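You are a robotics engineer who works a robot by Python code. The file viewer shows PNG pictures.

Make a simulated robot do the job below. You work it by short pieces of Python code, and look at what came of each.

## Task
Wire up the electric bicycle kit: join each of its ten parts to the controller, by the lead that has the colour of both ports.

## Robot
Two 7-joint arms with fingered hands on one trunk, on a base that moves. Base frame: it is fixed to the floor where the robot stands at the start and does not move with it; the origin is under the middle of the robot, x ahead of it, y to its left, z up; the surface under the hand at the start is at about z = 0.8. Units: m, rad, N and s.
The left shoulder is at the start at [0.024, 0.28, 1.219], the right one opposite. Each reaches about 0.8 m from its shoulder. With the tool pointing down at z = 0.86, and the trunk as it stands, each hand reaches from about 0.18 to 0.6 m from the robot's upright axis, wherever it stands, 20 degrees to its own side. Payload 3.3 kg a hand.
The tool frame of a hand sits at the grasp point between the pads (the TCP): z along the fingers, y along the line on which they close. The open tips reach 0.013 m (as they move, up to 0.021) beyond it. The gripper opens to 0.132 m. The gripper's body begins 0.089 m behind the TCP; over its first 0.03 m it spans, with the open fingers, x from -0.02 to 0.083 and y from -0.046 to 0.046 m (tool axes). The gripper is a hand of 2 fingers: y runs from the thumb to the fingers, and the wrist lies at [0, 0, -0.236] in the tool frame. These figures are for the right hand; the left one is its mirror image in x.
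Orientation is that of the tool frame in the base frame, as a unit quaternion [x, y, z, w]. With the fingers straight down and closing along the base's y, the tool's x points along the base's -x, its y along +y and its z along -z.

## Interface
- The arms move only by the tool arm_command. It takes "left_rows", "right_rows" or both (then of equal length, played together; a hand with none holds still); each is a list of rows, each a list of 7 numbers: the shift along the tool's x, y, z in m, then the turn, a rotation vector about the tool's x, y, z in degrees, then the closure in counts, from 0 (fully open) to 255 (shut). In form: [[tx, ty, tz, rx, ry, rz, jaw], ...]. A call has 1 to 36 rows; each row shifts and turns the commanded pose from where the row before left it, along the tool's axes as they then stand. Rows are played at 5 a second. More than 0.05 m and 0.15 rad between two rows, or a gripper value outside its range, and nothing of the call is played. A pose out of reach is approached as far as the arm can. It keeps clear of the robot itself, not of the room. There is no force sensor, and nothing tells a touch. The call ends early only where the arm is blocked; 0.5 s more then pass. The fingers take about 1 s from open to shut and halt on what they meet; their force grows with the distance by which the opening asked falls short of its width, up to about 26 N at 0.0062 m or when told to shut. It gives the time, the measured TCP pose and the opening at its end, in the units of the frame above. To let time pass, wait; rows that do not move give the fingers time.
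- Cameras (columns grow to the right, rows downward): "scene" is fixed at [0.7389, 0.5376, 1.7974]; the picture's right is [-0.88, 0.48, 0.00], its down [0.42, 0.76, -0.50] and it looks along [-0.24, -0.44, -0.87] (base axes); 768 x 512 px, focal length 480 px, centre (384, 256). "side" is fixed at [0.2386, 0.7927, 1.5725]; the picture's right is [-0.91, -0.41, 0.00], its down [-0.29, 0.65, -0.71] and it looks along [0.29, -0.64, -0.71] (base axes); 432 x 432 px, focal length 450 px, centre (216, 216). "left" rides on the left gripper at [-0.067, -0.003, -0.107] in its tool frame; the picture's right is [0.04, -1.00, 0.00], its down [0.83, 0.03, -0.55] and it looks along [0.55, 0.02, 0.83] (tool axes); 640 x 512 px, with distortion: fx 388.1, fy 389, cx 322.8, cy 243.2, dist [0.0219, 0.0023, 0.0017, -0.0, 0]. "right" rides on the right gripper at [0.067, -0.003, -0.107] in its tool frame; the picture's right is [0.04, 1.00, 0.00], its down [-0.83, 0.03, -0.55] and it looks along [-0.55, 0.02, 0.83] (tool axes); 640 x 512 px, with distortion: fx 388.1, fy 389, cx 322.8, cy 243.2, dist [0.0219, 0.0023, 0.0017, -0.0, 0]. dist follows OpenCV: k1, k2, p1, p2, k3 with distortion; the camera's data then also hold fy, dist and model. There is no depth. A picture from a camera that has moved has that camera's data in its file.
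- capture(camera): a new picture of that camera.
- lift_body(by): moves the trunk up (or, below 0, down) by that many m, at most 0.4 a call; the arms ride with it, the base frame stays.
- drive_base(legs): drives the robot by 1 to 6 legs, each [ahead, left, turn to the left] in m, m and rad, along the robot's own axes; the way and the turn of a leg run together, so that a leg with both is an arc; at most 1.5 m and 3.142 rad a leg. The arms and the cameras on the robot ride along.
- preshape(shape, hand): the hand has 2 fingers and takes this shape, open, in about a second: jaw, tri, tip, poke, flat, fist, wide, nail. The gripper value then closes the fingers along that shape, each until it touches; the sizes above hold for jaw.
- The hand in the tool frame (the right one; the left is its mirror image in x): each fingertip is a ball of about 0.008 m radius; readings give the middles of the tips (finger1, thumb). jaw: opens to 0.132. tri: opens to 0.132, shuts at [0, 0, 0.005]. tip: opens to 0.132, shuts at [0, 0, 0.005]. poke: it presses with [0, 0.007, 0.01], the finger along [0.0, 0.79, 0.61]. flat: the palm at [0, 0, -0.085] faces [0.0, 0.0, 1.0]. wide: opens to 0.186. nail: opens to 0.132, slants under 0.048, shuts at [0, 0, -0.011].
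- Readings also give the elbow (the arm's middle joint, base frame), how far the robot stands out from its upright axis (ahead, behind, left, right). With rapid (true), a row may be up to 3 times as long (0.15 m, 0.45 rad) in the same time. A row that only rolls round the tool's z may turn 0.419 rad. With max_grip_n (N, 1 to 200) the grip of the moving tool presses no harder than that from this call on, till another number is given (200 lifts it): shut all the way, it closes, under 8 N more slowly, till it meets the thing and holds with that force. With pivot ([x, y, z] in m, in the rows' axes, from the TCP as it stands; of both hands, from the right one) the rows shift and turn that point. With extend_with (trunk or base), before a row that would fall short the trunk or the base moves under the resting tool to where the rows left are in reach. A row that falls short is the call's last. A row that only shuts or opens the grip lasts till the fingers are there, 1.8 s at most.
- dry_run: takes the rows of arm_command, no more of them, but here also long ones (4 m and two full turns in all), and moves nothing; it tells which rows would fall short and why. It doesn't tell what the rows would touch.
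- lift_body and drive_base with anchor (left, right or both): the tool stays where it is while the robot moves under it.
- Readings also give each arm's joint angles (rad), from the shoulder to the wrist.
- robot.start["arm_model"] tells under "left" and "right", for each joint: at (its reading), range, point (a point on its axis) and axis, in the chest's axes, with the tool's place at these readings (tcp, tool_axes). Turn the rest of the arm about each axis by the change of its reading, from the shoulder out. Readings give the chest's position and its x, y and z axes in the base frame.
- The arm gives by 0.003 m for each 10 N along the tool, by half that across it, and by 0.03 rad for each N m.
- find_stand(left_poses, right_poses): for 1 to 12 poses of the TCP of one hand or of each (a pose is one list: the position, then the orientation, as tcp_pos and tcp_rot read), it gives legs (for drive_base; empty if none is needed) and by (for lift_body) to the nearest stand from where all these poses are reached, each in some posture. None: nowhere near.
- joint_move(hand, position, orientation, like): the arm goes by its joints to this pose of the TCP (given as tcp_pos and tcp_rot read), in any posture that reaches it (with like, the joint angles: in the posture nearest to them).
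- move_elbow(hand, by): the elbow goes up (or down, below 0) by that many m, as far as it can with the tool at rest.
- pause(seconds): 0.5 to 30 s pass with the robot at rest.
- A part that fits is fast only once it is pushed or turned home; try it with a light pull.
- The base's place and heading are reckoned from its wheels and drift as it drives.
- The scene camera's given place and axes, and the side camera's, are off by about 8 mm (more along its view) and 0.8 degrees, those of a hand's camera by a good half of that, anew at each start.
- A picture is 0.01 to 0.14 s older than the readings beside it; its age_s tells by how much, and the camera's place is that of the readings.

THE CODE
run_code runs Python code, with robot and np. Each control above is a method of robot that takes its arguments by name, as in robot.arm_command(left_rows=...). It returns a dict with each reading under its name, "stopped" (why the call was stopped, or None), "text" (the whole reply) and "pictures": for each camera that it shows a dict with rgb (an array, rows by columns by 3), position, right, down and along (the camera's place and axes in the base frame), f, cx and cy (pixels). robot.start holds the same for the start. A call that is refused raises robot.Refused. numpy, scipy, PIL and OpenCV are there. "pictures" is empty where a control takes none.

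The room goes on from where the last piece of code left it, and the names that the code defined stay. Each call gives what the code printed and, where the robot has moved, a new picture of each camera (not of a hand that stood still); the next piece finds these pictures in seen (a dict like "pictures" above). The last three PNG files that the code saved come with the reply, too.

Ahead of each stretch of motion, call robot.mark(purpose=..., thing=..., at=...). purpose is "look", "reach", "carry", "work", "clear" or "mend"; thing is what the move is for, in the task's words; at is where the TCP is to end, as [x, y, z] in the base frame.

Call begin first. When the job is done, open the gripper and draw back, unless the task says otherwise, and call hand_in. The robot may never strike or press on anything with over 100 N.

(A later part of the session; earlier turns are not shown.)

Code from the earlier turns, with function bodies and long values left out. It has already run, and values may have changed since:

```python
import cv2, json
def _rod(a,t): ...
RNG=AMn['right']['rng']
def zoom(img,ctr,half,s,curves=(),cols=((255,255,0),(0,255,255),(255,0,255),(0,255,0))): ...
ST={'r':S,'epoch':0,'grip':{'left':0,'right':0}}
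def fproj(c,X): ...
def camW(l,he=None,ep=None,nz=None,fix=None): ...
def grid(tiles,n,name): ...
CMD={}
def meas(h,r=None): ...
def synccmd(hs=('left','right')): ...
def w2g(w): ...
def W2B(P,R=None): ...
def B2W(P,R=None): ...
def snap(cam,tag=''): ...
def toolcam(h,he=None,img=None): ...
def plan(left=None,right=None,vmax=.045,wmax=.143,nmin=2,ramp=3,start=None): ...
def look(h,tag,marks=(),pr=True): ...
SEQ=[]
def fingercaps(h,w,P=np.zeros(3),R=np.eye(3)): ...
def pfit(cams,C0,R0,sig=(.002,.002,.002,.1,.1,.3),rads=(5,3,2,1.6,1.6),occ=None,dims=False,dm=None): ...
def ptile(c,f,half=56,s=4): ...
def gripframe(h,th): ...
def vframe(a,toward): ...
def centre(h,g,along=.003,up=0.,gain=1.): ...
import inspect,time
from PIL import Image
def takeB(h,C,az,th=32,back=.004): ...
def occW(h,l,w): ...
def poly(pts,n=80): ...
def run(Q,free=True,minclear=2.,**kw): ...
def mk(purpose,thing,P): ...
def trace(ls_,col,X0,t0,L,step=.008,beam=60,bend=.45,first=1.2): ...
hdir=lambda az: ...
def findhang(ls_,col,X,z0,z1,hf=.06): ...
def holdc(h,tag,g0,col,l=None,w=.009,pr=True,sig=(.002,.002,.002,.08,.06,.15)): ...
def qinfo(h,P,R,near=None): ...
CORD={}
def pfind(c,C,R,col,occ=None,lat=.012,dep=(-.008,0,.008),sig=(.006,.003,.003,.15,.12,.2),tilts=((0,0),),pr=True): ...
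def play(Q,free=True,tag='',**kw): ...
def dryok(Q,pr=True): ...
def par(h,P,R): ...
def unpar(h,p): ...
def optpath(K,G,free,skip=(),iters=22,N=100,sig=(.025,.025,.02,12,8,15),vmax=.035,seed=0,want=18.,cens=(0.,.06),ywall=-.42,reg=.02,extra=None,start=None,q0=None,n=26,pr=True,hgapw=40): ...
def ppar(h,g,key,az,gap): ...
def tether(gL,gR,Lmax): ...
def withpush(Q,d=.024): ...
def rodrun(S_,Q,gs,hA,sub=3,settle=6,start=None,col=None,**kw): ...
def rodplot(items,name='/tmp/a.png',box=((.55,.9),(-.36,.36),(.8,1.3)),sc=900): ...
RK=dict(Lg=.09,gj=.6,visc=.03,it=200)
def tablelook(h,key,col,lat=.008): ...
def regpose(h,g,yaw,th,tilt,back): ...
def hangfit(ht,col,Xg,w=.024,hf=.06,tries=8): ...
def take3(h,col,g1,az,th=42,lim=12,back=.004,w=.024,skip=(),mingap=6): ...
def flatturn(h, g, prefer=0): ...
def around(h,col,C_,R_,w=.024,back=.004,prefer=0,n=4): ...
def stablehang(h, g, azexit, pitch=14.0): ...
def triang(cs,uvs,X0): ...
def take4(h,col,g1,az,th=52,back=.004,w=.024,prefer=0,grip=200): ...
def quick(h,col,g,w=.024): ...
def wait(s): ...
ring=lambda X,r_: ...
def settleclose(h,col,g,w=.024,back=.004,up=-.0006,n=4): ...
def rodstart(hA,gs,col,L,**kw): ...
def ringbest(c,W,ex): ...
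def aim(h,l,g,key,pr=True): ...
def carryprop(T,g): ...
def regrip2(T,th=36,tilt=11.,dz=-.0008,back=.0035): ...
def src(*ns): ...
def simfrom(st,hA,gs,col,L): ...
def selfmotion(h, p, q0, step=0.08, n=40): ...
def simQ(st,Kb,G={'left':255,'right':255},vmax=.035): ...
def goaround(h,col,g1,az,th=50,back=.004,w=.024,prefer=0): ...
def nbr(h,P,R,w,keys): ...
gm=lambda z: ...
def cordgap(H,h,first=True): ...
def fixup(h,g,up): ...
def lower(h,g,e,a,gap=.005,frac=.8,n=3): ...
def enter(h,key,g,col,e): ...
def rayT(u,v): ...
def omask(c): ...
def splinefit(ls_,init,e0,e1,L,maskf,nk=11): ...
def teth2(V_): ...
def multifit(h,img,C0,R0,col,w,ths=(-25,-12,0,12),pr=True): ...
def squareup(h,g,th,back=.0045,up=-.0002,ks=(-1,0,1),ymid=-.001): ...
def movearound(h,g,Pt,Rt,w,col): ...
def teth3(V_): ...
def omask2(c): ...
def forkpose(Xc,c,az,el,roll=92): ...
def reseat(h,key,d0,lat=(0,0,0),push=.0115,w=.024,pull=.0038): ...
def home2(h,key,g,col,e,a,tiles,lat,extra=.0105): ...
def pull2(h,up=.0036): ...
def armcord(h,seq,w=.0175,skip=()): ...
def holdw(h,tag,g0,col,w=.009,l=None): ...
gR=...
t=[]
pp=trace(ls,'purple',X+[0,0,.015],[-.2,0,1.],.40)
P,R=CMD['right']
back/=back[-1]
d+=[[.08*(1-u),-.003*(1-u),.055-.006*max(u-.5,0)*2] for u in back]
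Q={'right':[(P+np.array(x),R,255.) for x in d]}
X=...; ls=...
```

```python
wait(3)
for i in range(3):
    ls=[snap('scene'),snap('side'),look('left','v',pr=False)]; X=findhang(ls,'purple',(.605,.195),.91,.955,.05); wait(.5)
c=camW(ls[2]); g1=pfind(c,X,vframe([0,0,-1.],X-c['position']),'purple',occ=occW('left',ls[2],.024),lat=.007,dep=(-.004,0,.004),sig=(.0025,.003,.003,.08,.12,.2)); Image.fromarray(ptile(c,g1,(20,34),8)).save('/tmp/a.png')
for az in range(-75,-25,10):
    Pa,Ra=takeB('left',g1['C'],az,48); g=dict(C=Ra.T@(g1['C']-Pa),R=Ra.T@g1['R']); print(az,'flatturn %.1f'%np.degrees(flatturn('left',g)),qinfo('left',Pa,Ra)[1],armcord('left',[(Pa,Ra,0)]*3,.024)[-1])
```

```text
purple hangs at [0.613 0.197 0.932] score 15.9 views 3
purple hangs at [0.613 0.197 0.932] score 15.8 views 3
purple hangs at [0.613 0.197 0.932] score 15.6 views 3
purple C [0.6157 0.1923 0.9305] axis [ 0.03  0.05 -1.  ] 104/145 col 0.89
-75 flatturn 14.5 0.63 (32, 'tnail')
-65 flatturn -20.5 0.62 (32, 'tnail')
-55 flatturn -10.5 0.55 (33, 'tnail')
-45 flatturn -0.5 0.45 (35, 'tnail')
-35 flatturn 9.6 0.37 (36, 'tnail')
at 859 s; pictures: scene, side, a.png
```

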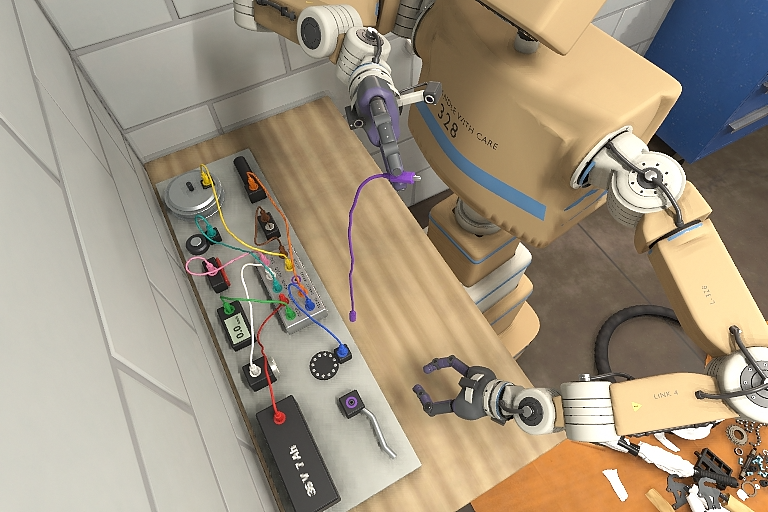

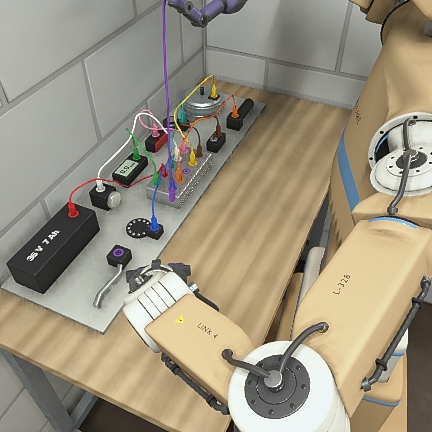

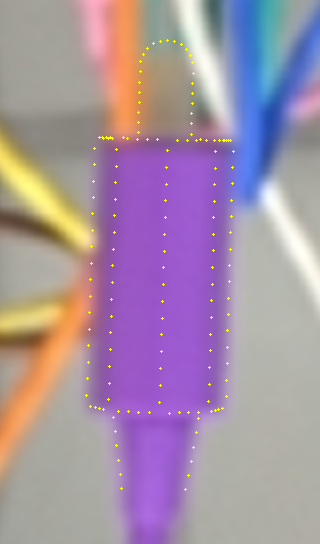

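```python
X=np.array([.6138,.196,.930]); Pa,Ra=W2B(*takeB('left',X,-60,48)); Pa=Pa-hdir(-60)*.038; synccmd(('left',))
Q=plan(left=[(Pa,Ra,w2g(.024))],vmax=.035,ramp=2); print(len(Q['left']))
if dryok(Q):
    mk('reach','purple lead',Pa+hdir(-60)*.038); run(Q,free=True)
    g1,X=hangfit('left','purple',X,hf=.03); l=look('left','v',pr=False); c=camW(l); fits=[]
    for ro in (0,11,22,33):
        k=pfit([c],g1['C'],_rod(g1['R'][:,2],np.radians(ro))@g1['R'],(.0025,.002,.002,.08,.12,.1),rads=(3,2,1.6),occ=occW('left',l,.024)); Pa,Ra=takeB('left',k['C'],-60,48)
        print(ro,np.round(k['C'],4),k['good'],k['n'],'flatturn at -60: %.1f'%np.degrees(flatturn('left',dict(C=Ra.T@(k['C']-Pa),R=Ra.T@k['R'])))); fits.append(k)
    Image.fromarray(np.hstack([ptile(c,g1,(30,55),5),gm(zoom(c['rgb'],fproj(c,g1['C'][None])[0],(30,55),5))])).save('/tmp/a.png')
```

```text
6
left n6 margin 0.51(q4) end [1.27, 0.91, -1.46, 1.98, -0.69, -0.06, -0.26] elbow y 0.57..0.62 z>1.16 clear ((50.9, 'p_blue.cord', 'tnail'), 5)
arm gap 0.223 hand gap ((230.2, 'wrist', 'tmid'), 5)
left meas-cmd mm [ 0.5 -1.6 -0.2] mrad [ 1.7 -5.7 -2.9] w 0.0256 q [1.31, 0.92, -1.51, 2.0, -0.65, -0.08, -0.25]
purple hangs at [0.61  0.197 0.932] score 10.7 views 2
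purple hangs at [0.61  0.197 0.932] score 10.7 views 2
purple C [0.6114 0.1917 0.9294] axis [ 0.    0.09 -1.  ] 100/153 col 1.00
0 [0.6116 0.1912 0.9293] 101 146 flatturn at -60: -17.7
11 [0.6115 0.1915 0.9294] 102 154 flatturn at -60: -17.3
22 [0.6108 0.1926 0.9297] 65 117 flatturn at -60: 10.1
33 [0.6117 0.1912 0.9293] 95 146 flatturn at -60: -18.2
at 860 s; pictures: scene, left, side, a.png
```

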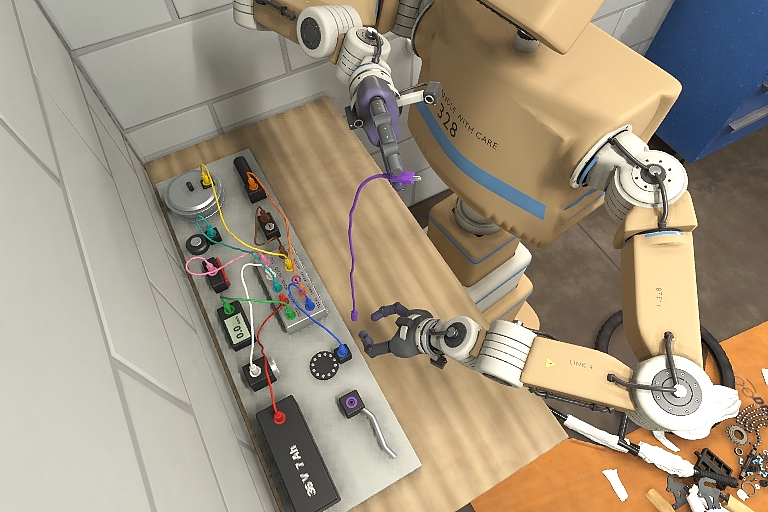

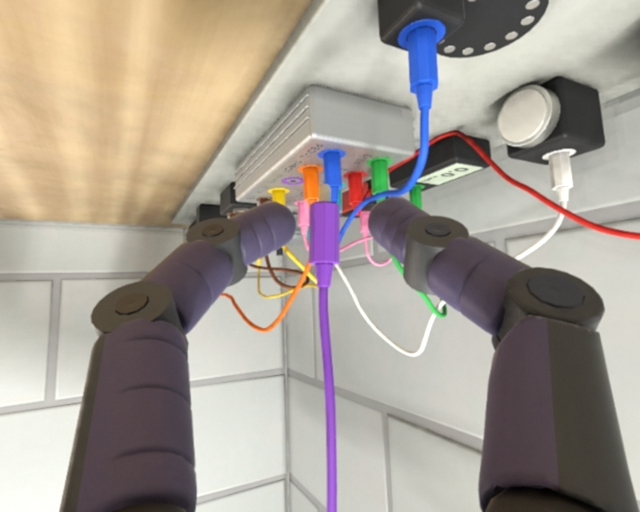

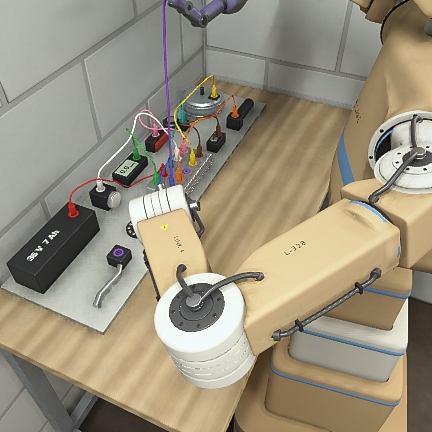

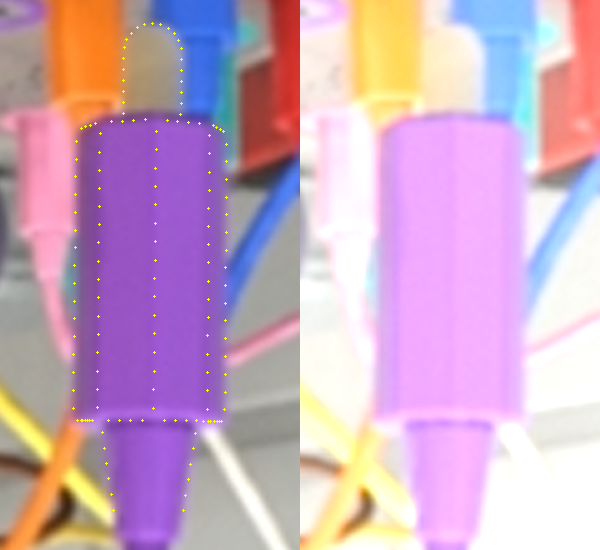

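```python
g1=dict(g1,C=np.array([.6098,.1948,.9293])); gL=goaround('left','purple',g1,-41,th=48); gL=holdw('left','around',gL,'purple',w=.024); grid(SEQ,3,'/tmp/a.png')
```

```text
left vis-cmd mm [-1.1  0.2 -1. ] mrad [ 0.9 -4.1 -2.2]
left meas-cmd mm [ 0.  -0.7  1.1] mrad [-3.3  1.5  0.6] w 0.0255 q [1.28, 0.75, -1.5, 2.14, -0.7, -0.57, 0.15]
around    up -2.7 side -0.1 along 3.5 theta 51.0 yaw -2.6 roll 0.1 (90/127) col 0.90 w 0.0255
flatturn -0.05510330453225526
around    up -2.3 side -0.1 along 4.0 theta 47.4 yaw -2.4 roll -0.8 (94/126) col 0.90 w 0.0255
at 862 s; pictures: scene, left, side, a.png
```

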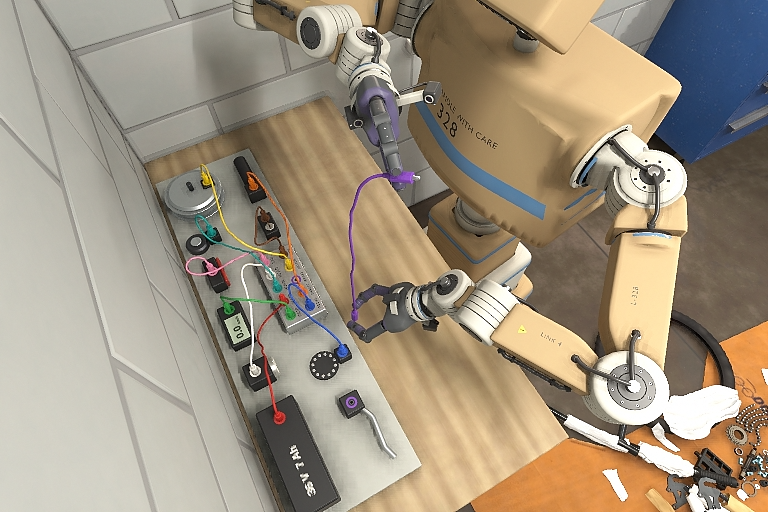

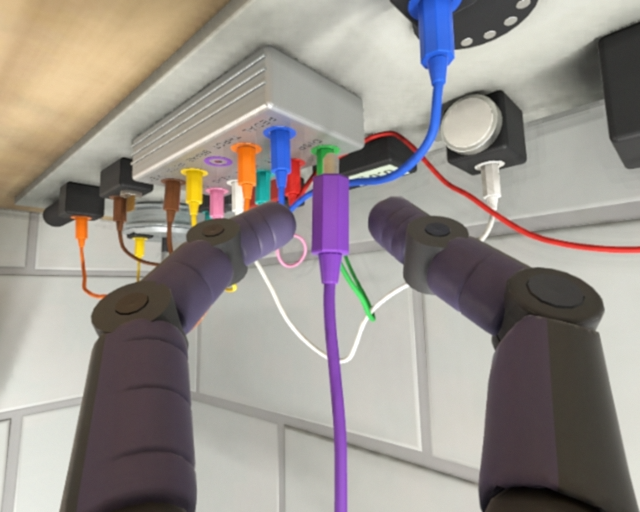

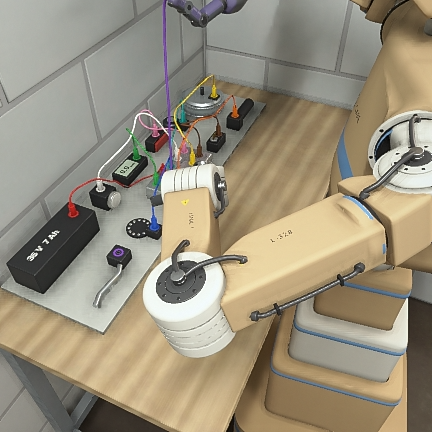

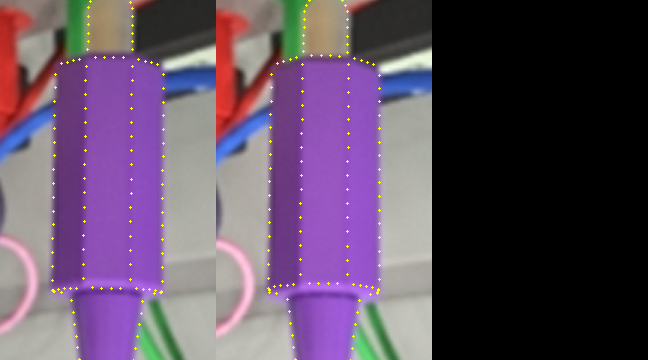

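```python
gL=settleclose('left','purple',gL,up=-.0008); grid(SEQ[-3:],3,'/tmp/a.png'); print(ST['r']['left_fingertips'])
```

```text
left meas-cmd mm [-0.2 -0.5  0.6] mrad [-2.5  1.2 -1.1] w 0.0255 q [1.28, 0.74, -1.5, 2.13, -0.7, -0.57, 0.14]
track up -0.4 side -0.9 along 3.5 theta 49.9 yaw -2.4 roll 0.2 (82/113)
left meas-cmd mm [-0.2 -0.2  0.6] mrad [-0.8  0.5 -0.3] w 0.002 q [1.28, 0.75, -1.5, 2.13, -0.7, -0.57, 0.14]
shut      up -0.1 side 0.4 along 4.2 theta 50.8 yaw 2.0 roll -1.5 (17/26) col 0.32 w 0.002
[[0.0003, 0.0064, 0.0046], [0.0, -0.0081, 0.0038]]
at 865 s; pictures: scene, left, side, a.png
```

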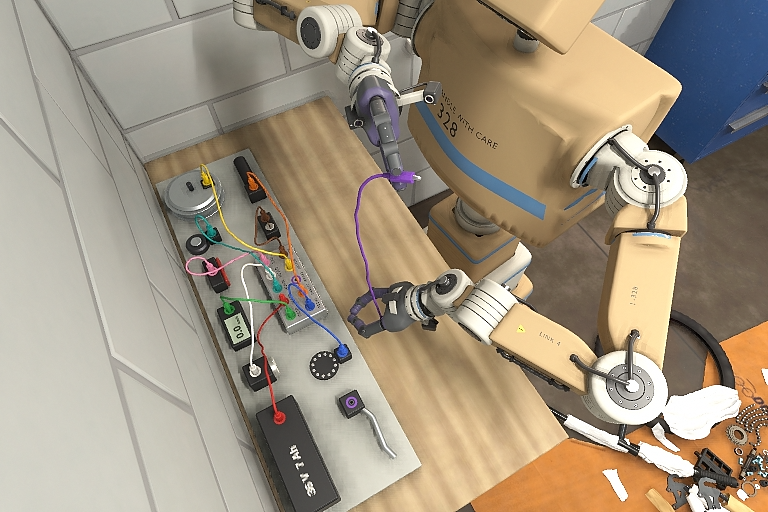

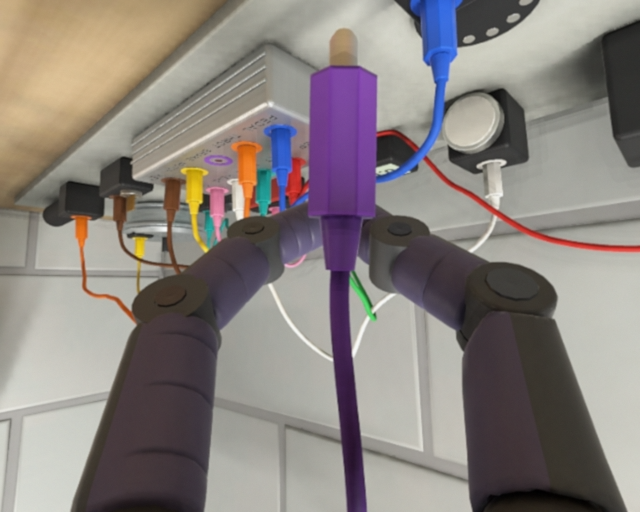

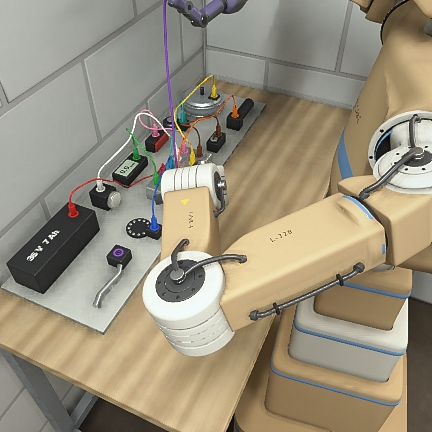

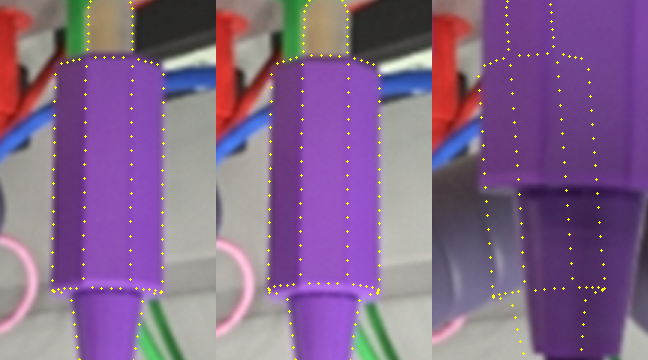

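```python
mk('mend','purple lead',CMD['left'][0]); wait(2); la=snap('left','inside'); P,R=CMD['left']
play({'left':[(P,R,w2g(x)) for x in(.004,.007,.010,.013,.016,.02,.024)]},free=False); wait(2.5)
SEQ.clear(); gg=[]
for i in range(3):
    q=snap('left','again'); tc=toolcam('left',img=q['c']['rgb']); g=pfind(tc,gL['C'],gL['R'],'purple',occ=fingercaps('left',.024),lat=.007,dep=(-.012,-.008,-.004,0,.004),pr=False); g=holdc('left','again',g,'purple',l=q,w=.024); gg.append(g); wait(.5)
grid(SEQ,3,'/tmp/a.png'); Image.fromarray(la['c']['rgb']).save('/tmp/b.png')
```

```text
left meas-cmd mm [-0.2 -0.2  0.6] mrad [-0.8  0.5 -0.3] w 0.0235 q [1.28, 0.75, -1.5, 2.13, -0.7, -0.57, 0.14]
again     up 4.8 side 0.8 along 4.5 theta 51.4 yaw -2.2 roll -1.9 (91/129) col 0.99 w 0.0242
again     up 4.6 side 0.7 along 4.3 theta 47.2 yaw -2.1 roll -1.6 (101/129) col 0.99 w 0.0242
again     up 4.5 side 0.8 along 4.3 theta 47.1 yaw -2.1 roll -1.7 (103/127) col 0.99 w 0.0242
at 874 s; pictures: scene, left, side, a.png, b.png
```

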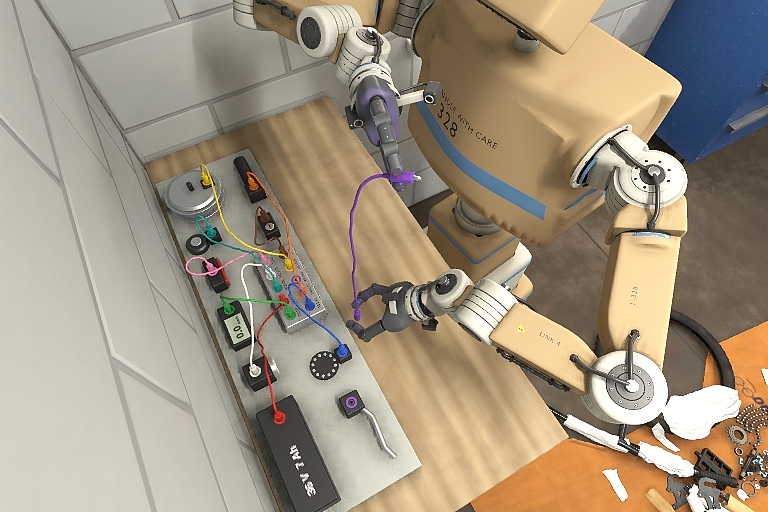

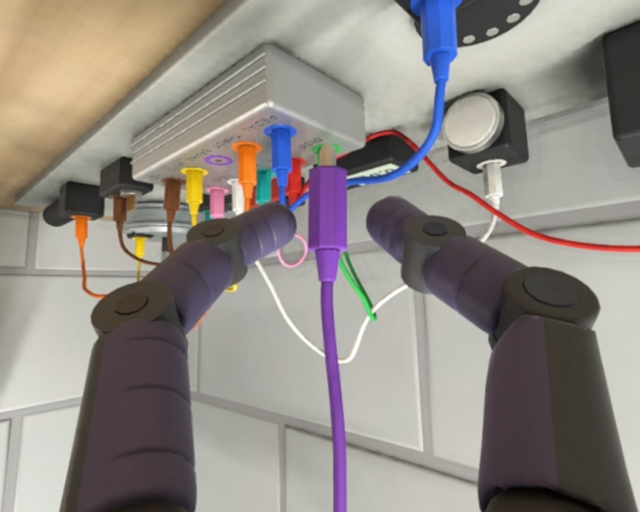

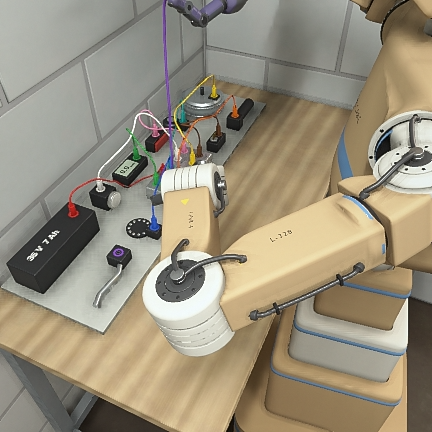

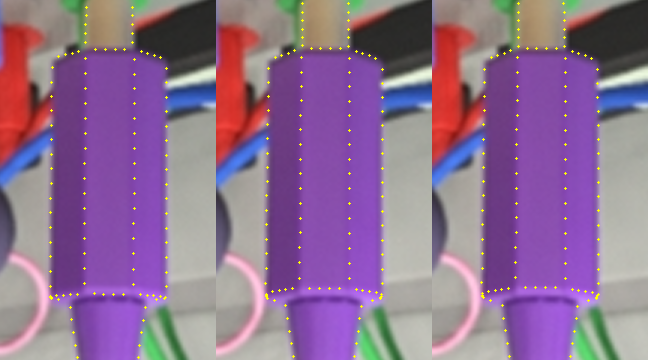

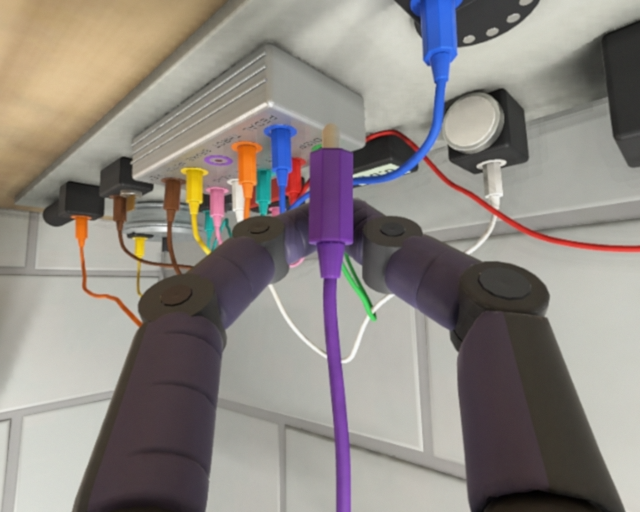

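```python
h='left'; g=gg[-1]; ft=np.array(ST['r'][h+'_fingertips']); P0_,R0_=CMD[h]; P,R=centre(h,g,.004,-.0016); P=P-R@[0,ft[:,1].mean(),0]; g=dict(g,C=g['C']-R.T@(P-P0_))
mk('reach','purple lead',P); play({h:[(P0_+(P-P0_)*.5,R,w2g(.022)),(P,R,w2g(.0195)),(P,R,w2g(.017))]},free=False); SEQ.clear()
for i in range(2):
    wait(.5); g=holdw(h,'near',g,'purple',w=.017)
print(ST['r']['left_fingertips']); q=snap(h); Image.fromarray(np.hstack([SEQ[-1],gm(zoom(q['c']['rgb'],(330,215),(60,60),3))])).save('/tmp/a.png')
```

```text
left meas-cmd mm [ 0.4 -2.7  0.9] mrad [-0.8  0.5 -0.3] w 0.0164 q [1.27, 0.76, -1.5, 2.16, -0.7, -0.58, 0.15]
near      up -1.7 side -0.8 along 4.8 theta 48.2 yaw -1.9 roll -1.3 (88/116) col 1.00 w 0.0164
near      up -1.2 side -0.8 along 4.6 theta 47.7 yaw -2.0 roll -1.1 (87/117) col 1.00 w 0.0164
[[0.0009, 0.0162, 0.0044], [-0.0007, -0.0163, 0.0051]]
at 876 s; pictures: scene, left, side, a.png
```

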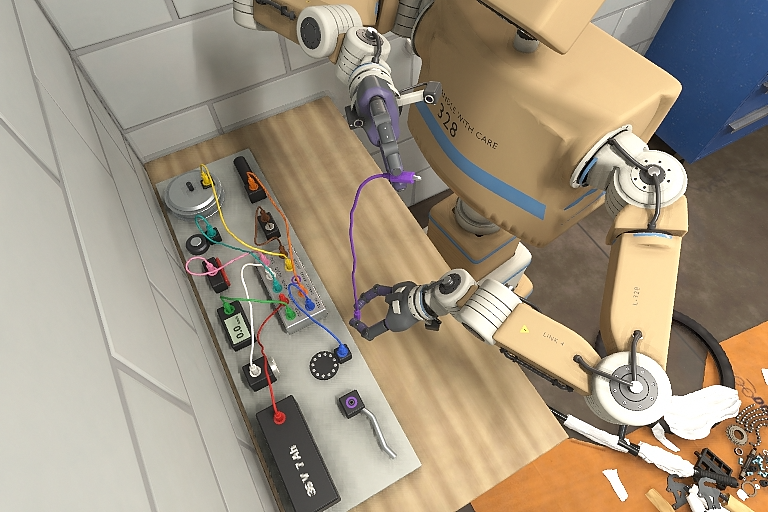

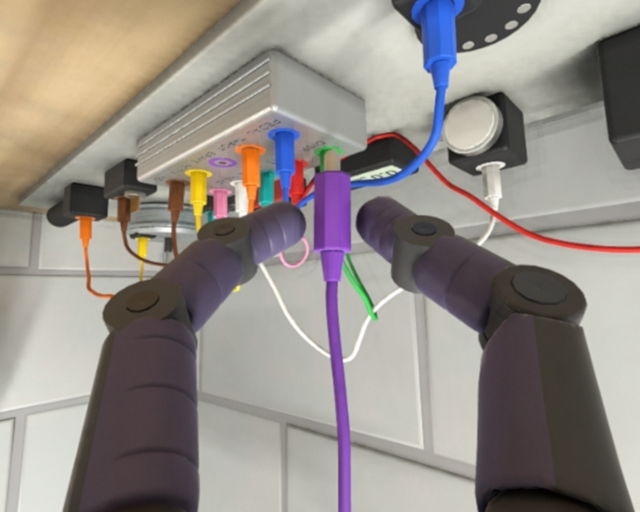

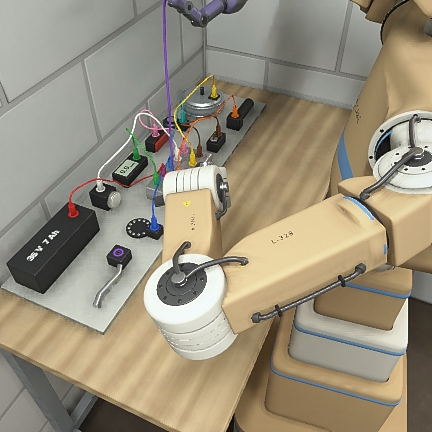

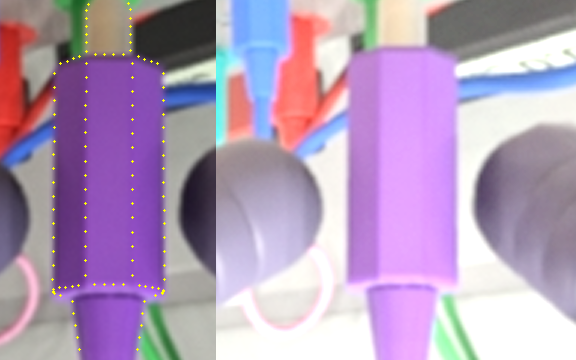

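```python
P,R=CMD[h]; play({h:[(P,R,w2g(x)) for x in(.0138,.0105,.007)]+[(P,R,255.)]},free=False,max_grip_n=10); SEQ.clear(); gL=holdw(h,'shut',g,'purple'); print(ST['r']['left_fingertips']); grid(SEQ,1,'/tmp/a.png')
```

```text
left meas-cmd mm [ 0.4 -2.7  0.9] mrad [-2.5  1.2 -1.1] w 0.0145 q [1.27, 0.76, -1.5, 2.16, -0.7, -0.58, 0.15]
shut      up -0.1 side -0.8 along 3.9 theta 47.1 yaw -1.2 roll -0.5 (73/108) col 0.93 w 0.0145
[[-0.0003, 0.0108, 0.0044], [-0.0002, -0.013, 0.0029]]
at 877 s; pictures: scene, side, a.png
```

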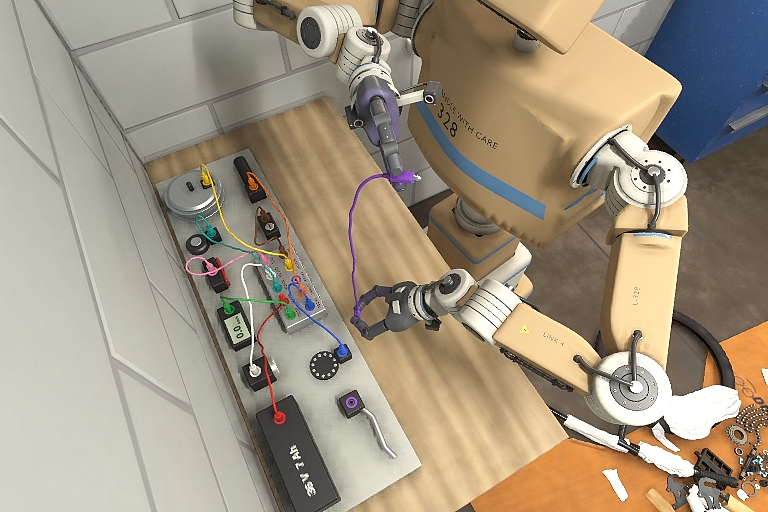

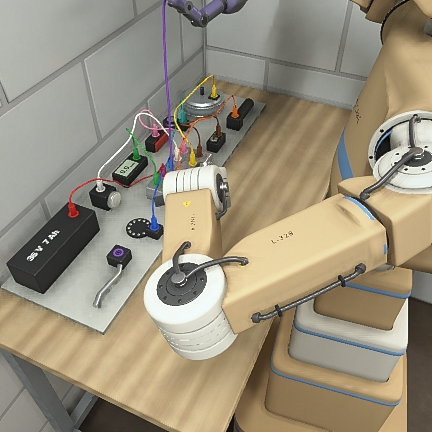

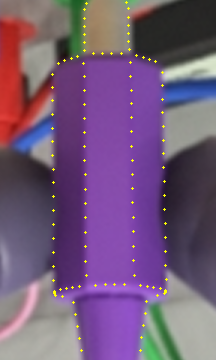

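```python
synccmd(('right',)); SEQ.clear(); gR=holdw('right','held',gR,'purple'); gL=holdw('left','held',gL,'purple'); gs={'left':gL,'right':gR}; grid(SEQ,2,'/tmp/b.png')
pRf=ppar('right',gR,'c_purple',5,.02); pL=ppar('left',gL,'p_purple',-42,.02); p0R=par('right',*CMD['right']); p0L=par('left',*CMD['left']); print(np.round(pRf,3),np.round(pL,3),np.round(p0R,3),np.round(p0L,3))
pR=pRf+np.r_[-hdir(5)*.055+[0,0,.008],0,0,0]
KL=np.array([[.612,.235,.945,-42,42,180],[.64,.285,.94,-42,42,180],[.672,.315,.915,-42,43,180],pL])
KR=np.array([[.57,.205,1.27,50,10,115],[.582,.125,1.125,28,28,160],[.59,.05,.985,10,37,180],pR])
Q,Kb=optpath({'left':KL,'right':KR},{'left':255.,'right':255.},{'right':[(0,(.008,.012,.012,4,4,6)),(1,(.006,.012,.012,4,3,4)),(2,(.004,.008,.01,3,2,3))]},iters=12,vmax=.035,extra=tether(gL,gR,.385),reg=.1)
S0=rodstart('right',gs,'purple',.428); Hs=[]
for kw in ({},dict(gj=.15),dict(Lg=.07,visc=.15)):
    H=rodrun(S0,Q,gs,'right',col='purple',**{**RK,**kw}); print(cordgap(H,'right'),min(cordgap(H,'left',False))); Hs.append(H)
print(len(Q['left']),dryok(Q))
rodplot([(Hs[0][i][0],Hs[0][i][1],None) for i in (6,10,14,len(H)-1)],box=((.48,.78),(-.08,.42),(.82,1.3)),sc=600)
```

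```text
held      up -1.7 side 0.3 along 5.4 theta 58.3 yaw 2.4 roll 3.1 (72/115) col 0.76 w 0.0121
held      up 0.5 side -0.8 along 3.7 theta 46.5 yaw -1.3 roll -0.5 (78/113) col 0.93 w 0.0145
[  0.665   0.027   0.902   3.518  31.706 182.819] [  0.681   0.32    0.892 -43.215  43.517 178.235] [ 0.553  0.235  1.36  72.335 -6.388 79.718] [  0.603   0.199   0.936 -41.     42.    180.   ]
left end q [1.18, 0.86, -1.41, 1.62, -0.62, -0.06, -0.29] elbow [0.35, 0.57, 1.14] min y 0.551 margin 0.45
   clearance 37.0 (mid 47.9) body 0.140
right end q [1.78, -0.4, -2.46, 2.01, -1.47, -0.64, 2.99] elbow [0.5, -0.05, 1.24] min y -0.247 margin -0.32
   clearance 31.6 (mid 31.6) body 0.012
   gap 173 {'leftlen': 0.7, 'rightlen': 3.6, 'rightlim': 65.3, 't': 1.9}
cost 350.9 -> 85.2 8 s
left [[0.612, 0.235, 0.945, -42.0, 42.0, 180.0], [0.64, 0.285, 0.94, -42.0, 42.0, 180.0], [0.672, 0.315, 0.915, -42.0, 43.0, 180.0], [0.681, 0.32, 0.892, -43.0, 44.0, 178.0]]
right [[0.569, 0.205, 1.27, 54.0, 14.0, 117.0], [0.587, 0.133, 1.12, 40.0, 30.0, 158.0], [0.602, 0.045, 0.994, 25.0, 56.0, 177.0], [0.61, 0.022, 0.91, 4.0, 32.0, 183.0]]
[17, 17, 17, 17, 17, 17, 17, 17, 17, 17, 17, 17, 17, 17, 17, 17, 17, 17, 17, 18, 18, 18, 18, 18] 18
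[17, 17, 17, 17, 17, 17, 17, 17, 17, 17, 17, 17, 17, 17, 17, 17, 17, 17, 18, 18, 18, 18, 18, 18] 18
[17, 17, 17, 17, 17, 16, 16, 16, 16, 16, 16, 16, 16, 16, 16, 17, 17, 17, 18, 18, 18, 18, 18, 18] 18
right hand would fall short: row 20, 21, 22 (row 20: the arm would meet the robot's body; short by 0.013 m and 0.105 rad; another posture of the arm reaches the last pose; with extend_with the robot looks for a place from which the rows are in reach)
22 False
at 877 s; pictures: scene, side, b.png, a.png
```

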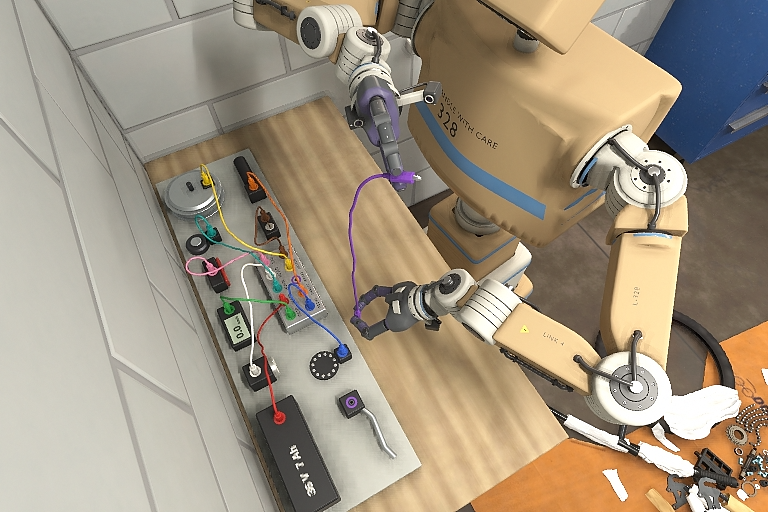

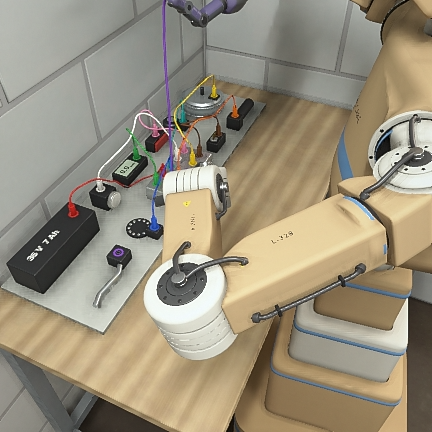

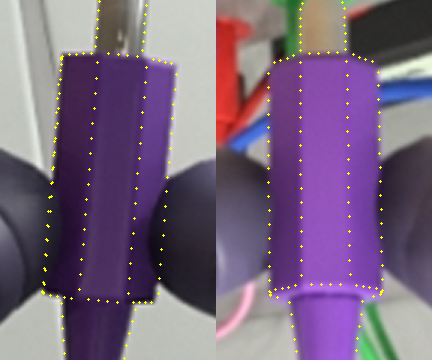

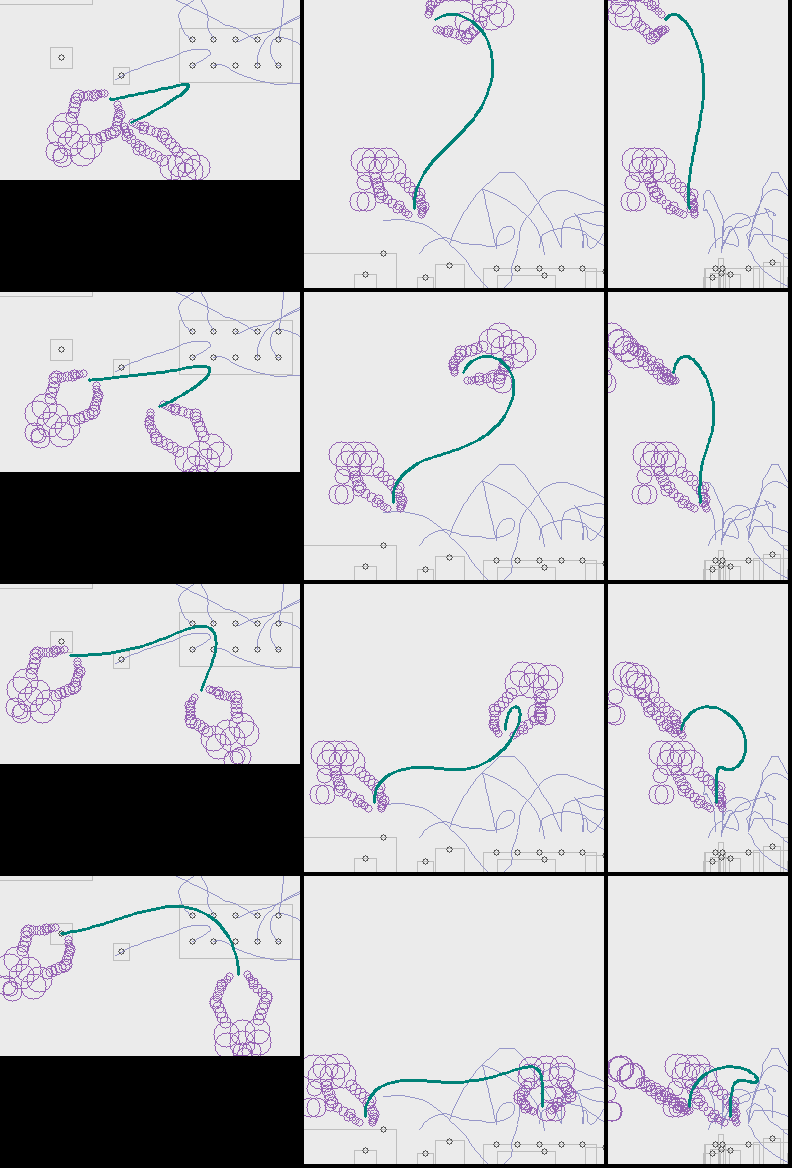

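```python
q0=np.array(ST['r']['right_joint angles']); o=selfmotion('right',p0R,q0,step=.15,n=25); print(np.round(o[::2],2))
gN=dict(gR); th_=np.radians(55.5); pRf=ppar('right',dict(C=gR['C'],R=gripframe('right',55.5)),'c_purple',5,.02); pR=pRf+np.r_[-hdir(5)*.05+[0,0,.006],0,0,0]
o=selfmotion('right',pR,np.array([.9,.2,-1.4,1.8,0,-1.7,0]),step=.2,n=20); print(np.round(o[::2],2)); print(RNG.T)
```

```text
[[ 2.77 -0.02 -2.53  2.03  0.72 -0.65  2.66  0.04  0.39 -0.18  1.48]
 [ 2.66  0.11 -2.36  2.04  0.56 -0.62  2.57  0.2   0.42 -0.21  1.46]
 [ 2.54  0.21 -2.19  2.04  0.4  -0.59  2.48  0.37  0.44 -0.23  1.44]
 [ 2.4   0.28 -2.01  2.05  0.24 -0.58  2.4   0.47  0.47 -0.24  1.42]
 [ 2.25  0.33 -1.82  2.05  0.09 -0.57  2.32  0.46  0.49 -0.25  1.39]
 [ 2.09  0.35 -1.63  2.05 -0.06 -0.57  2.24  0.46  0.51 -0.26  1.35]
 [ 1.94  0.35 -1.44  2.05 -0.21 -0.58  2.16  0.47  0.53 -0.25  1.32]
 [ 1.71  0.29 -1.15  2.04 -0.43 -0.6   2.04  0.47  0.55 -0.24  1.26]
 [ 1.57  0.22 -0.97  2.03 -0.59 -0.62  1.96  0.48  0.55 -0.22  1.23]
 [ 1.44  0.13 -0.79  2.03 -0.74 -0.66  1.87  0.49  0.55 -0.19  1.19]
 [ 1.33  0.01 -0.62  2.01 -0.9  -0.7   1.79  0.41  0.54 -0.16  1.16]
 [ 1.23 -0.13 -0.46  2.   -1.07 -0.75  1.7   0.27  0.53 -0.13  1.14]
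 [ 1.16 -0.28 -0.31  1.98 -1.23 -0.82  1.62  0.12  0.51 -0.09  1.13]]
[[ 0.45  0.07 -0.82  2.03 -1.43 -1.95  0.66  0.03  0.4  -0.2   0.96]
 [ 0.56  0.18 -1.01  2.06 -1.13 -1.89  0.58  0.12  0.42 -0.22  0.98]
 [ 0.68  0.27 -1.2   2.08 -0.83 -1.85  0.48  0.16  0.45 -0.24  1.  ]
 [ 0.81  0.32 -1.4   2.09 -0.53 -1.83  0.38  0.18  0.47 -0.25  1.02]
 [ 0.94  0.34 -1.6   2.1  -0.23 -1.82  0.28  0.19  0.49 -0.25  1.05]
 [ 1.13  0.3  -1.9   2.1   0.23 -1.82  0.12  0.19  0.52 -0.24  1.08]
 [ 1.25  0.24 -2.09  2.09  0.53 -1.83  0.01  0.18  0.53 -0.23  1.11]
 [ 1.35  0.15 -2.27  2.08  0.84 -1.85 -0.09  0.15  0.54 -0.2   1.13]
 [ 1.44  0.03 -2.45  2.06  1.15 -1.89 -0.19  0.11  0.54 -0.17  1.15]]
[[-1.15192 -0.40143 -2.56563  0.03491 -1.46608 -2.00713 -3.00197]
 [ 2.96706  2.56563  2.56563  2.51327  1.46608  2.00713  3.00197]]
at 877 s; pictures: none, as the robot has not moved
```

```python
KL=np.array([[.612,.235,.945,-42,42,180],[.635,.28,.942,-42,42,180],[.66,.308,.925,-42,43,180],[.676,.318,.905,-43,43,179],pL])
KR=np.array([[.566,.195,1.23,65,-3,88],[.585,.14,1.115,45,12,121],[.598,.075,1.01,26,28,165],[.607,.035,.945,11,33,179],pR])
Q,Kb=optpath({'left':KL,'right':KR},{'left':255.,'right':255.},{'right':[(0,(.008,.012,.012,4,4,6)),(1,(.006,.012,.012,4,3,4)),(2,(.004,.008,.01,3,2,3)),(3,(.003,.006,.006,2,2,2))]},iters=14,vmax=.04,extra=tether(gL,gR,.385),reg=.1)
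Hs=[]
for kw in ({},dict(gj=.15),dict(Lg=.07,visc=.15)):
    H=rodrun(S0,Q,gs,'right',col='purple',**{**RK,**kw}); print(cordgap(H,'right'),min(cordgap(H,'left',False))); Hs.append(H)
Qx={'right':Q['right']+[(*unpar('right',pRf),255.)],'left':Q['left']+Q['left'][-1:]}
print(len(Q['left']),dryok(withpush(Qx,.036)))
rodplot([(Hs[0][i][0],Hs[0][i][1],None) for i in (6,10,14,17,len(H)-1)],box=((.48,.78),(-.08,.42),(.82,1.22)),sc=600)
```

```text
left end q [1.18, 0.86, -1.41, 1.62, -0.63, -0.06, -0.29] elbow [0.35, 0.57, 1.14] min y 0.552 margin 0.45
   clearance 37.0 (mid 49.4) body 0.142
right end q [1.07, 0.32, -1.8, 2.1, 0.08, -1.81, 0.17] elbow [0.51, -0.25, 1.07] min y -0.279 margin 0.19
   clearance 34.6 (mid 34.6) body 0.025
   gap 156 {'leftlen': 0.7, 'rightlen': 3.3, 'rightlim': 0.6, 't': 1.6}
cost 31.2 -> 6.9 9 s
left [[0.612, 0.235, 0.945, -42.0, 42.0, 180.0], [0.635, 0.28, 0.942, -42.0, 42.0, 180.0], [0.66, 0.308, 0.925, -42.0, 43.0, 180.0], [0.676, 0.318, 0.905, -43.0, 43.0, 179.0], [0.681, 0.32, 0.892, -43.0, 44.0, 178.0]]
right [[0.568, 0.195, 1.232, 65.0, -1.0, 91.0], [0.592, 0.156, 1.116, 44.0, 12.0, 121.0], [0.599, 0.08, 1.004, 26.0, 28.0, 165.0], [0.608, 0.036, 0.942, 13.0, 33.0, 179.0], [0.616, 0.022, 0.909, 5.0, 35.0, 180.0]]
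[17, 17, 17, 18, 18, 17, 17, 17, 17, 17, 17, 17, 17, 17, 17, 17, 17, 18, 18, 18, 18] 18
[17, 17, 17, 18, 18, 17, 17, 17, 17, 17, 17, 17, 17, 17, 17, 17, 17, 18, 18, 18, 18] 18
[17, 17, 17, 17, 17, 17, 17, 16, 16, 16, 16, 16, 16, 16, 16, 16, 16, 17, 17, 17, 17] 18
19 True
at 877 s; pictures: scene, side, a.png
```

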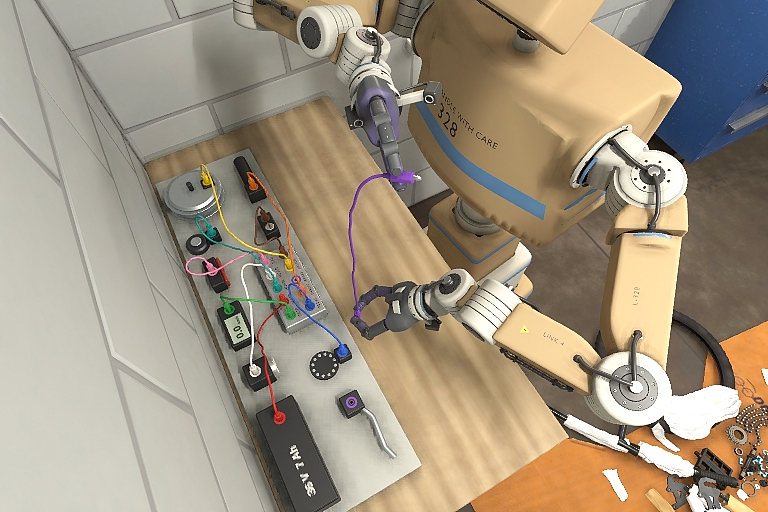

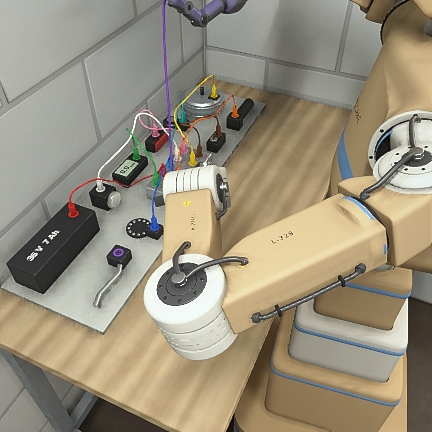

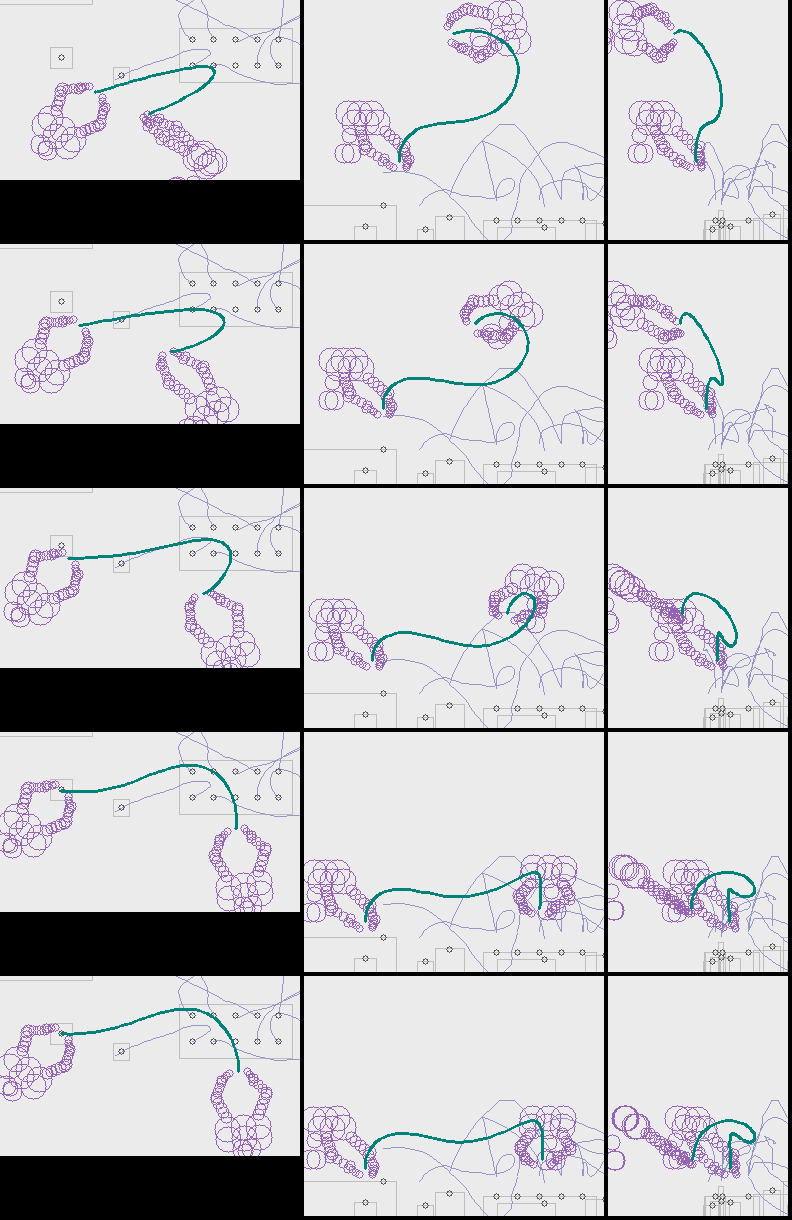

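```python
from scipy.spatial import cKDTree
def side_of(H,key='orange'):
    oc=poly(CORD[key],150); o=[]
    for S_,ps in H:
        x=poly(S_['x'],200); D=np.linalg.norm(x[:,None,1:]-oc[None,:,1:],axis=2); i,j=np.unravel_index(D.argmin(),D.shape); o.append(int((x[i,0]-oc[j,0])*1e3) if D.min()<.008 else None)
    return o
res=[]
for KL,KR in (
 (np.array([[.595,.25,.945,-42,42,180],[.585,.33,.955,-45,42,180],[.585,.385,.955,-48,42,180],[.60,.375,.94,-47,43,179],[.645,.345,.915,-44,43,179]]),
  np.array([[.566,.195,1.23,65,-2,90],[.583,.14,1.11,45,12,121],[.59,.07,1.0,27,28,165],[.595,.03,.94,13,33,179],pR+[-.012,0,0,2,0,0]])),
 (np.array([[.595,.25,.945,-42,42,180],[.58,.32,.955,-45,42,180],[.575,.35,.95,-50,42,180],[.58,.35,.935,-49,43,179],[.62,.335,.915,-45,43,179]]),
  np.array([[.566,.195,1.23,65,-2,90],[.583,.14,1.11,45,12,121],[.59,.07,1.0,27,28,165],[.595,.03,.94,13,33,179],pR+[-.012,0,0,2,0,0]]))):
    Q,Kb=optpath({'left':KL,'right':KR},{'left':255.,'right':255.},{'right':[(0,(.008,.012,.012,4,4,6)),(1,(.003,.012,.012,4,3,4)),(2,(.002,.006,.01,3,2,3)),(3,(.002,.004,.006,2,2,2))]},iters=8,vmax=.04,extra=tether(gL,gR,.385),reg=.1)
    for kw in ({},dict(Lg=.07,visc=.15)):
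        H=rodrun(S0,Q,gs,'right',col='purple',**{**RK,**kw}); print(min(cordgap(H,'right')),min(cordgap(H,'left',False)),side_of(H))
    res.append((Q,Kb,H))
rodplot([(H[i][0],H[i][1],None) for Q,Kb,H in res for i in (12,15,len(H)-1)],box=((.48,.78),(-.08,.46),(.82,1.12)),sc=600)
```

```text
left end q [1.16, 1.03, -1.36, 1.79, -0.66, -0.04, -0.29] elbow [0.31, 0.59, 1.15] min y 0.554 margin 0.41
   clearance 46.1 (mid 59.0) body 0.140
right end q [1.09, 0.33, -1.84, 2.15, 0.06, -1.82, 0.2] elbow [0.51, -0.25, 1.07] min y -0.285 margin 0.19
   clearance 46.3 (mid 46.3) body 0.016
   gap 172 {'leftlen': 1.2, 'rightlen': 3.3, 'rightlim': 1.1, 't': 1.7}
cost 435.4 -> 8.0 4 s
left [[0.595, 0.25, 0.945, -42.0, 42.0, 180.0], [0.585, 0.33, 0.955, -45.0, 42.0, 180.0], [0.585, 0.385, 0.955, -48.0, 42.0, 180.0], [0.6, 0.375, 0.94, -47.0, 43.0, 179.0], [0.645, 0.345, 0.915, -44.0, 43.0, 179.0]]
right [[0.575, 0.194, 1.23, 66.0, -2.0, 90.0], [0.585, 0.16, 1.113, 46.0, 12.0, 121.0], [0.591, 0.076, 0.995, 26.0, 28.0, 166.0], [0.595, 0.031, 0.936, 14.0, 33.0, 179.0], [0.604, 0.022, 0.909, 7.0, 35.0, 180.0]]
17 18 [None, None, None, None, None, None, None, None, None, None, None, None, None, None, None, None, -53, -39, -35, -33, -31]
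16 17 [None, None, None, None, None, None, None, None, None, None, None, None, None, None, None, None, -53, -43, -42, -42, -41]
left end q [1.14, 1.08, -1.36, 1.9, -0.64, -0.08, -0.27] elbow [0.29, 0.6, 1.15] min y 0.554 margin 0.41
   clearance 45.9 (mid 58.6) body 0.140
right end q [1.08, 0.33, -1.83, 2.15, 0.04, -1.82, 0.21] elbow [0.51, -0.25, 1.07] min y -0.286 margin 0.19
   clearance 46.2 (mid 46.2) body 0.016
   gap 174 {'leftlen': 1.0, 'rightlen': 3.3, 'rightlim': 1.0, 't': 1.7}
cost 596.9 -> 7.6 4 s
left [[0.595, 0.25, 0.945, -42.0, 42.0, 180.0], [0.58, 0.32, 0.955, -45.0, 42.0, 180.0], [0.575, 0.35, 0.95, -50.0, 42.0, 180.0], [0.58, 0.35, 0.935, -49.0, 43.0, 179.0], [0.62, 0.335, 0.915, -45.0, 43.0, 179.0]]
right [[0.572, 0.194, 1.234, 66.0, -2.0, 90.0], [0.585, 0.16, 1.11, 45.0, 12.0, 122.0], [0.59, 0.075, 0.993, 26.0, 28.0, 166.0], [0.596, 0.03, 0.937, 14.0, 34.0, 179.0], [0.604, 0.022, 0.909, 7.0, 35.0, 180.0]]
17 18 [None, None, None, None, None, None, None, None, None, None, None, None, None, None, None, None, -56, -34, -28, -25, -21]
16 18 [None, None, None, None, None, None, None, None, None, None, None, None, None, None, None, None, -55, -42, -36, -36, -37]
at 877 s; pictures: a.png
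```

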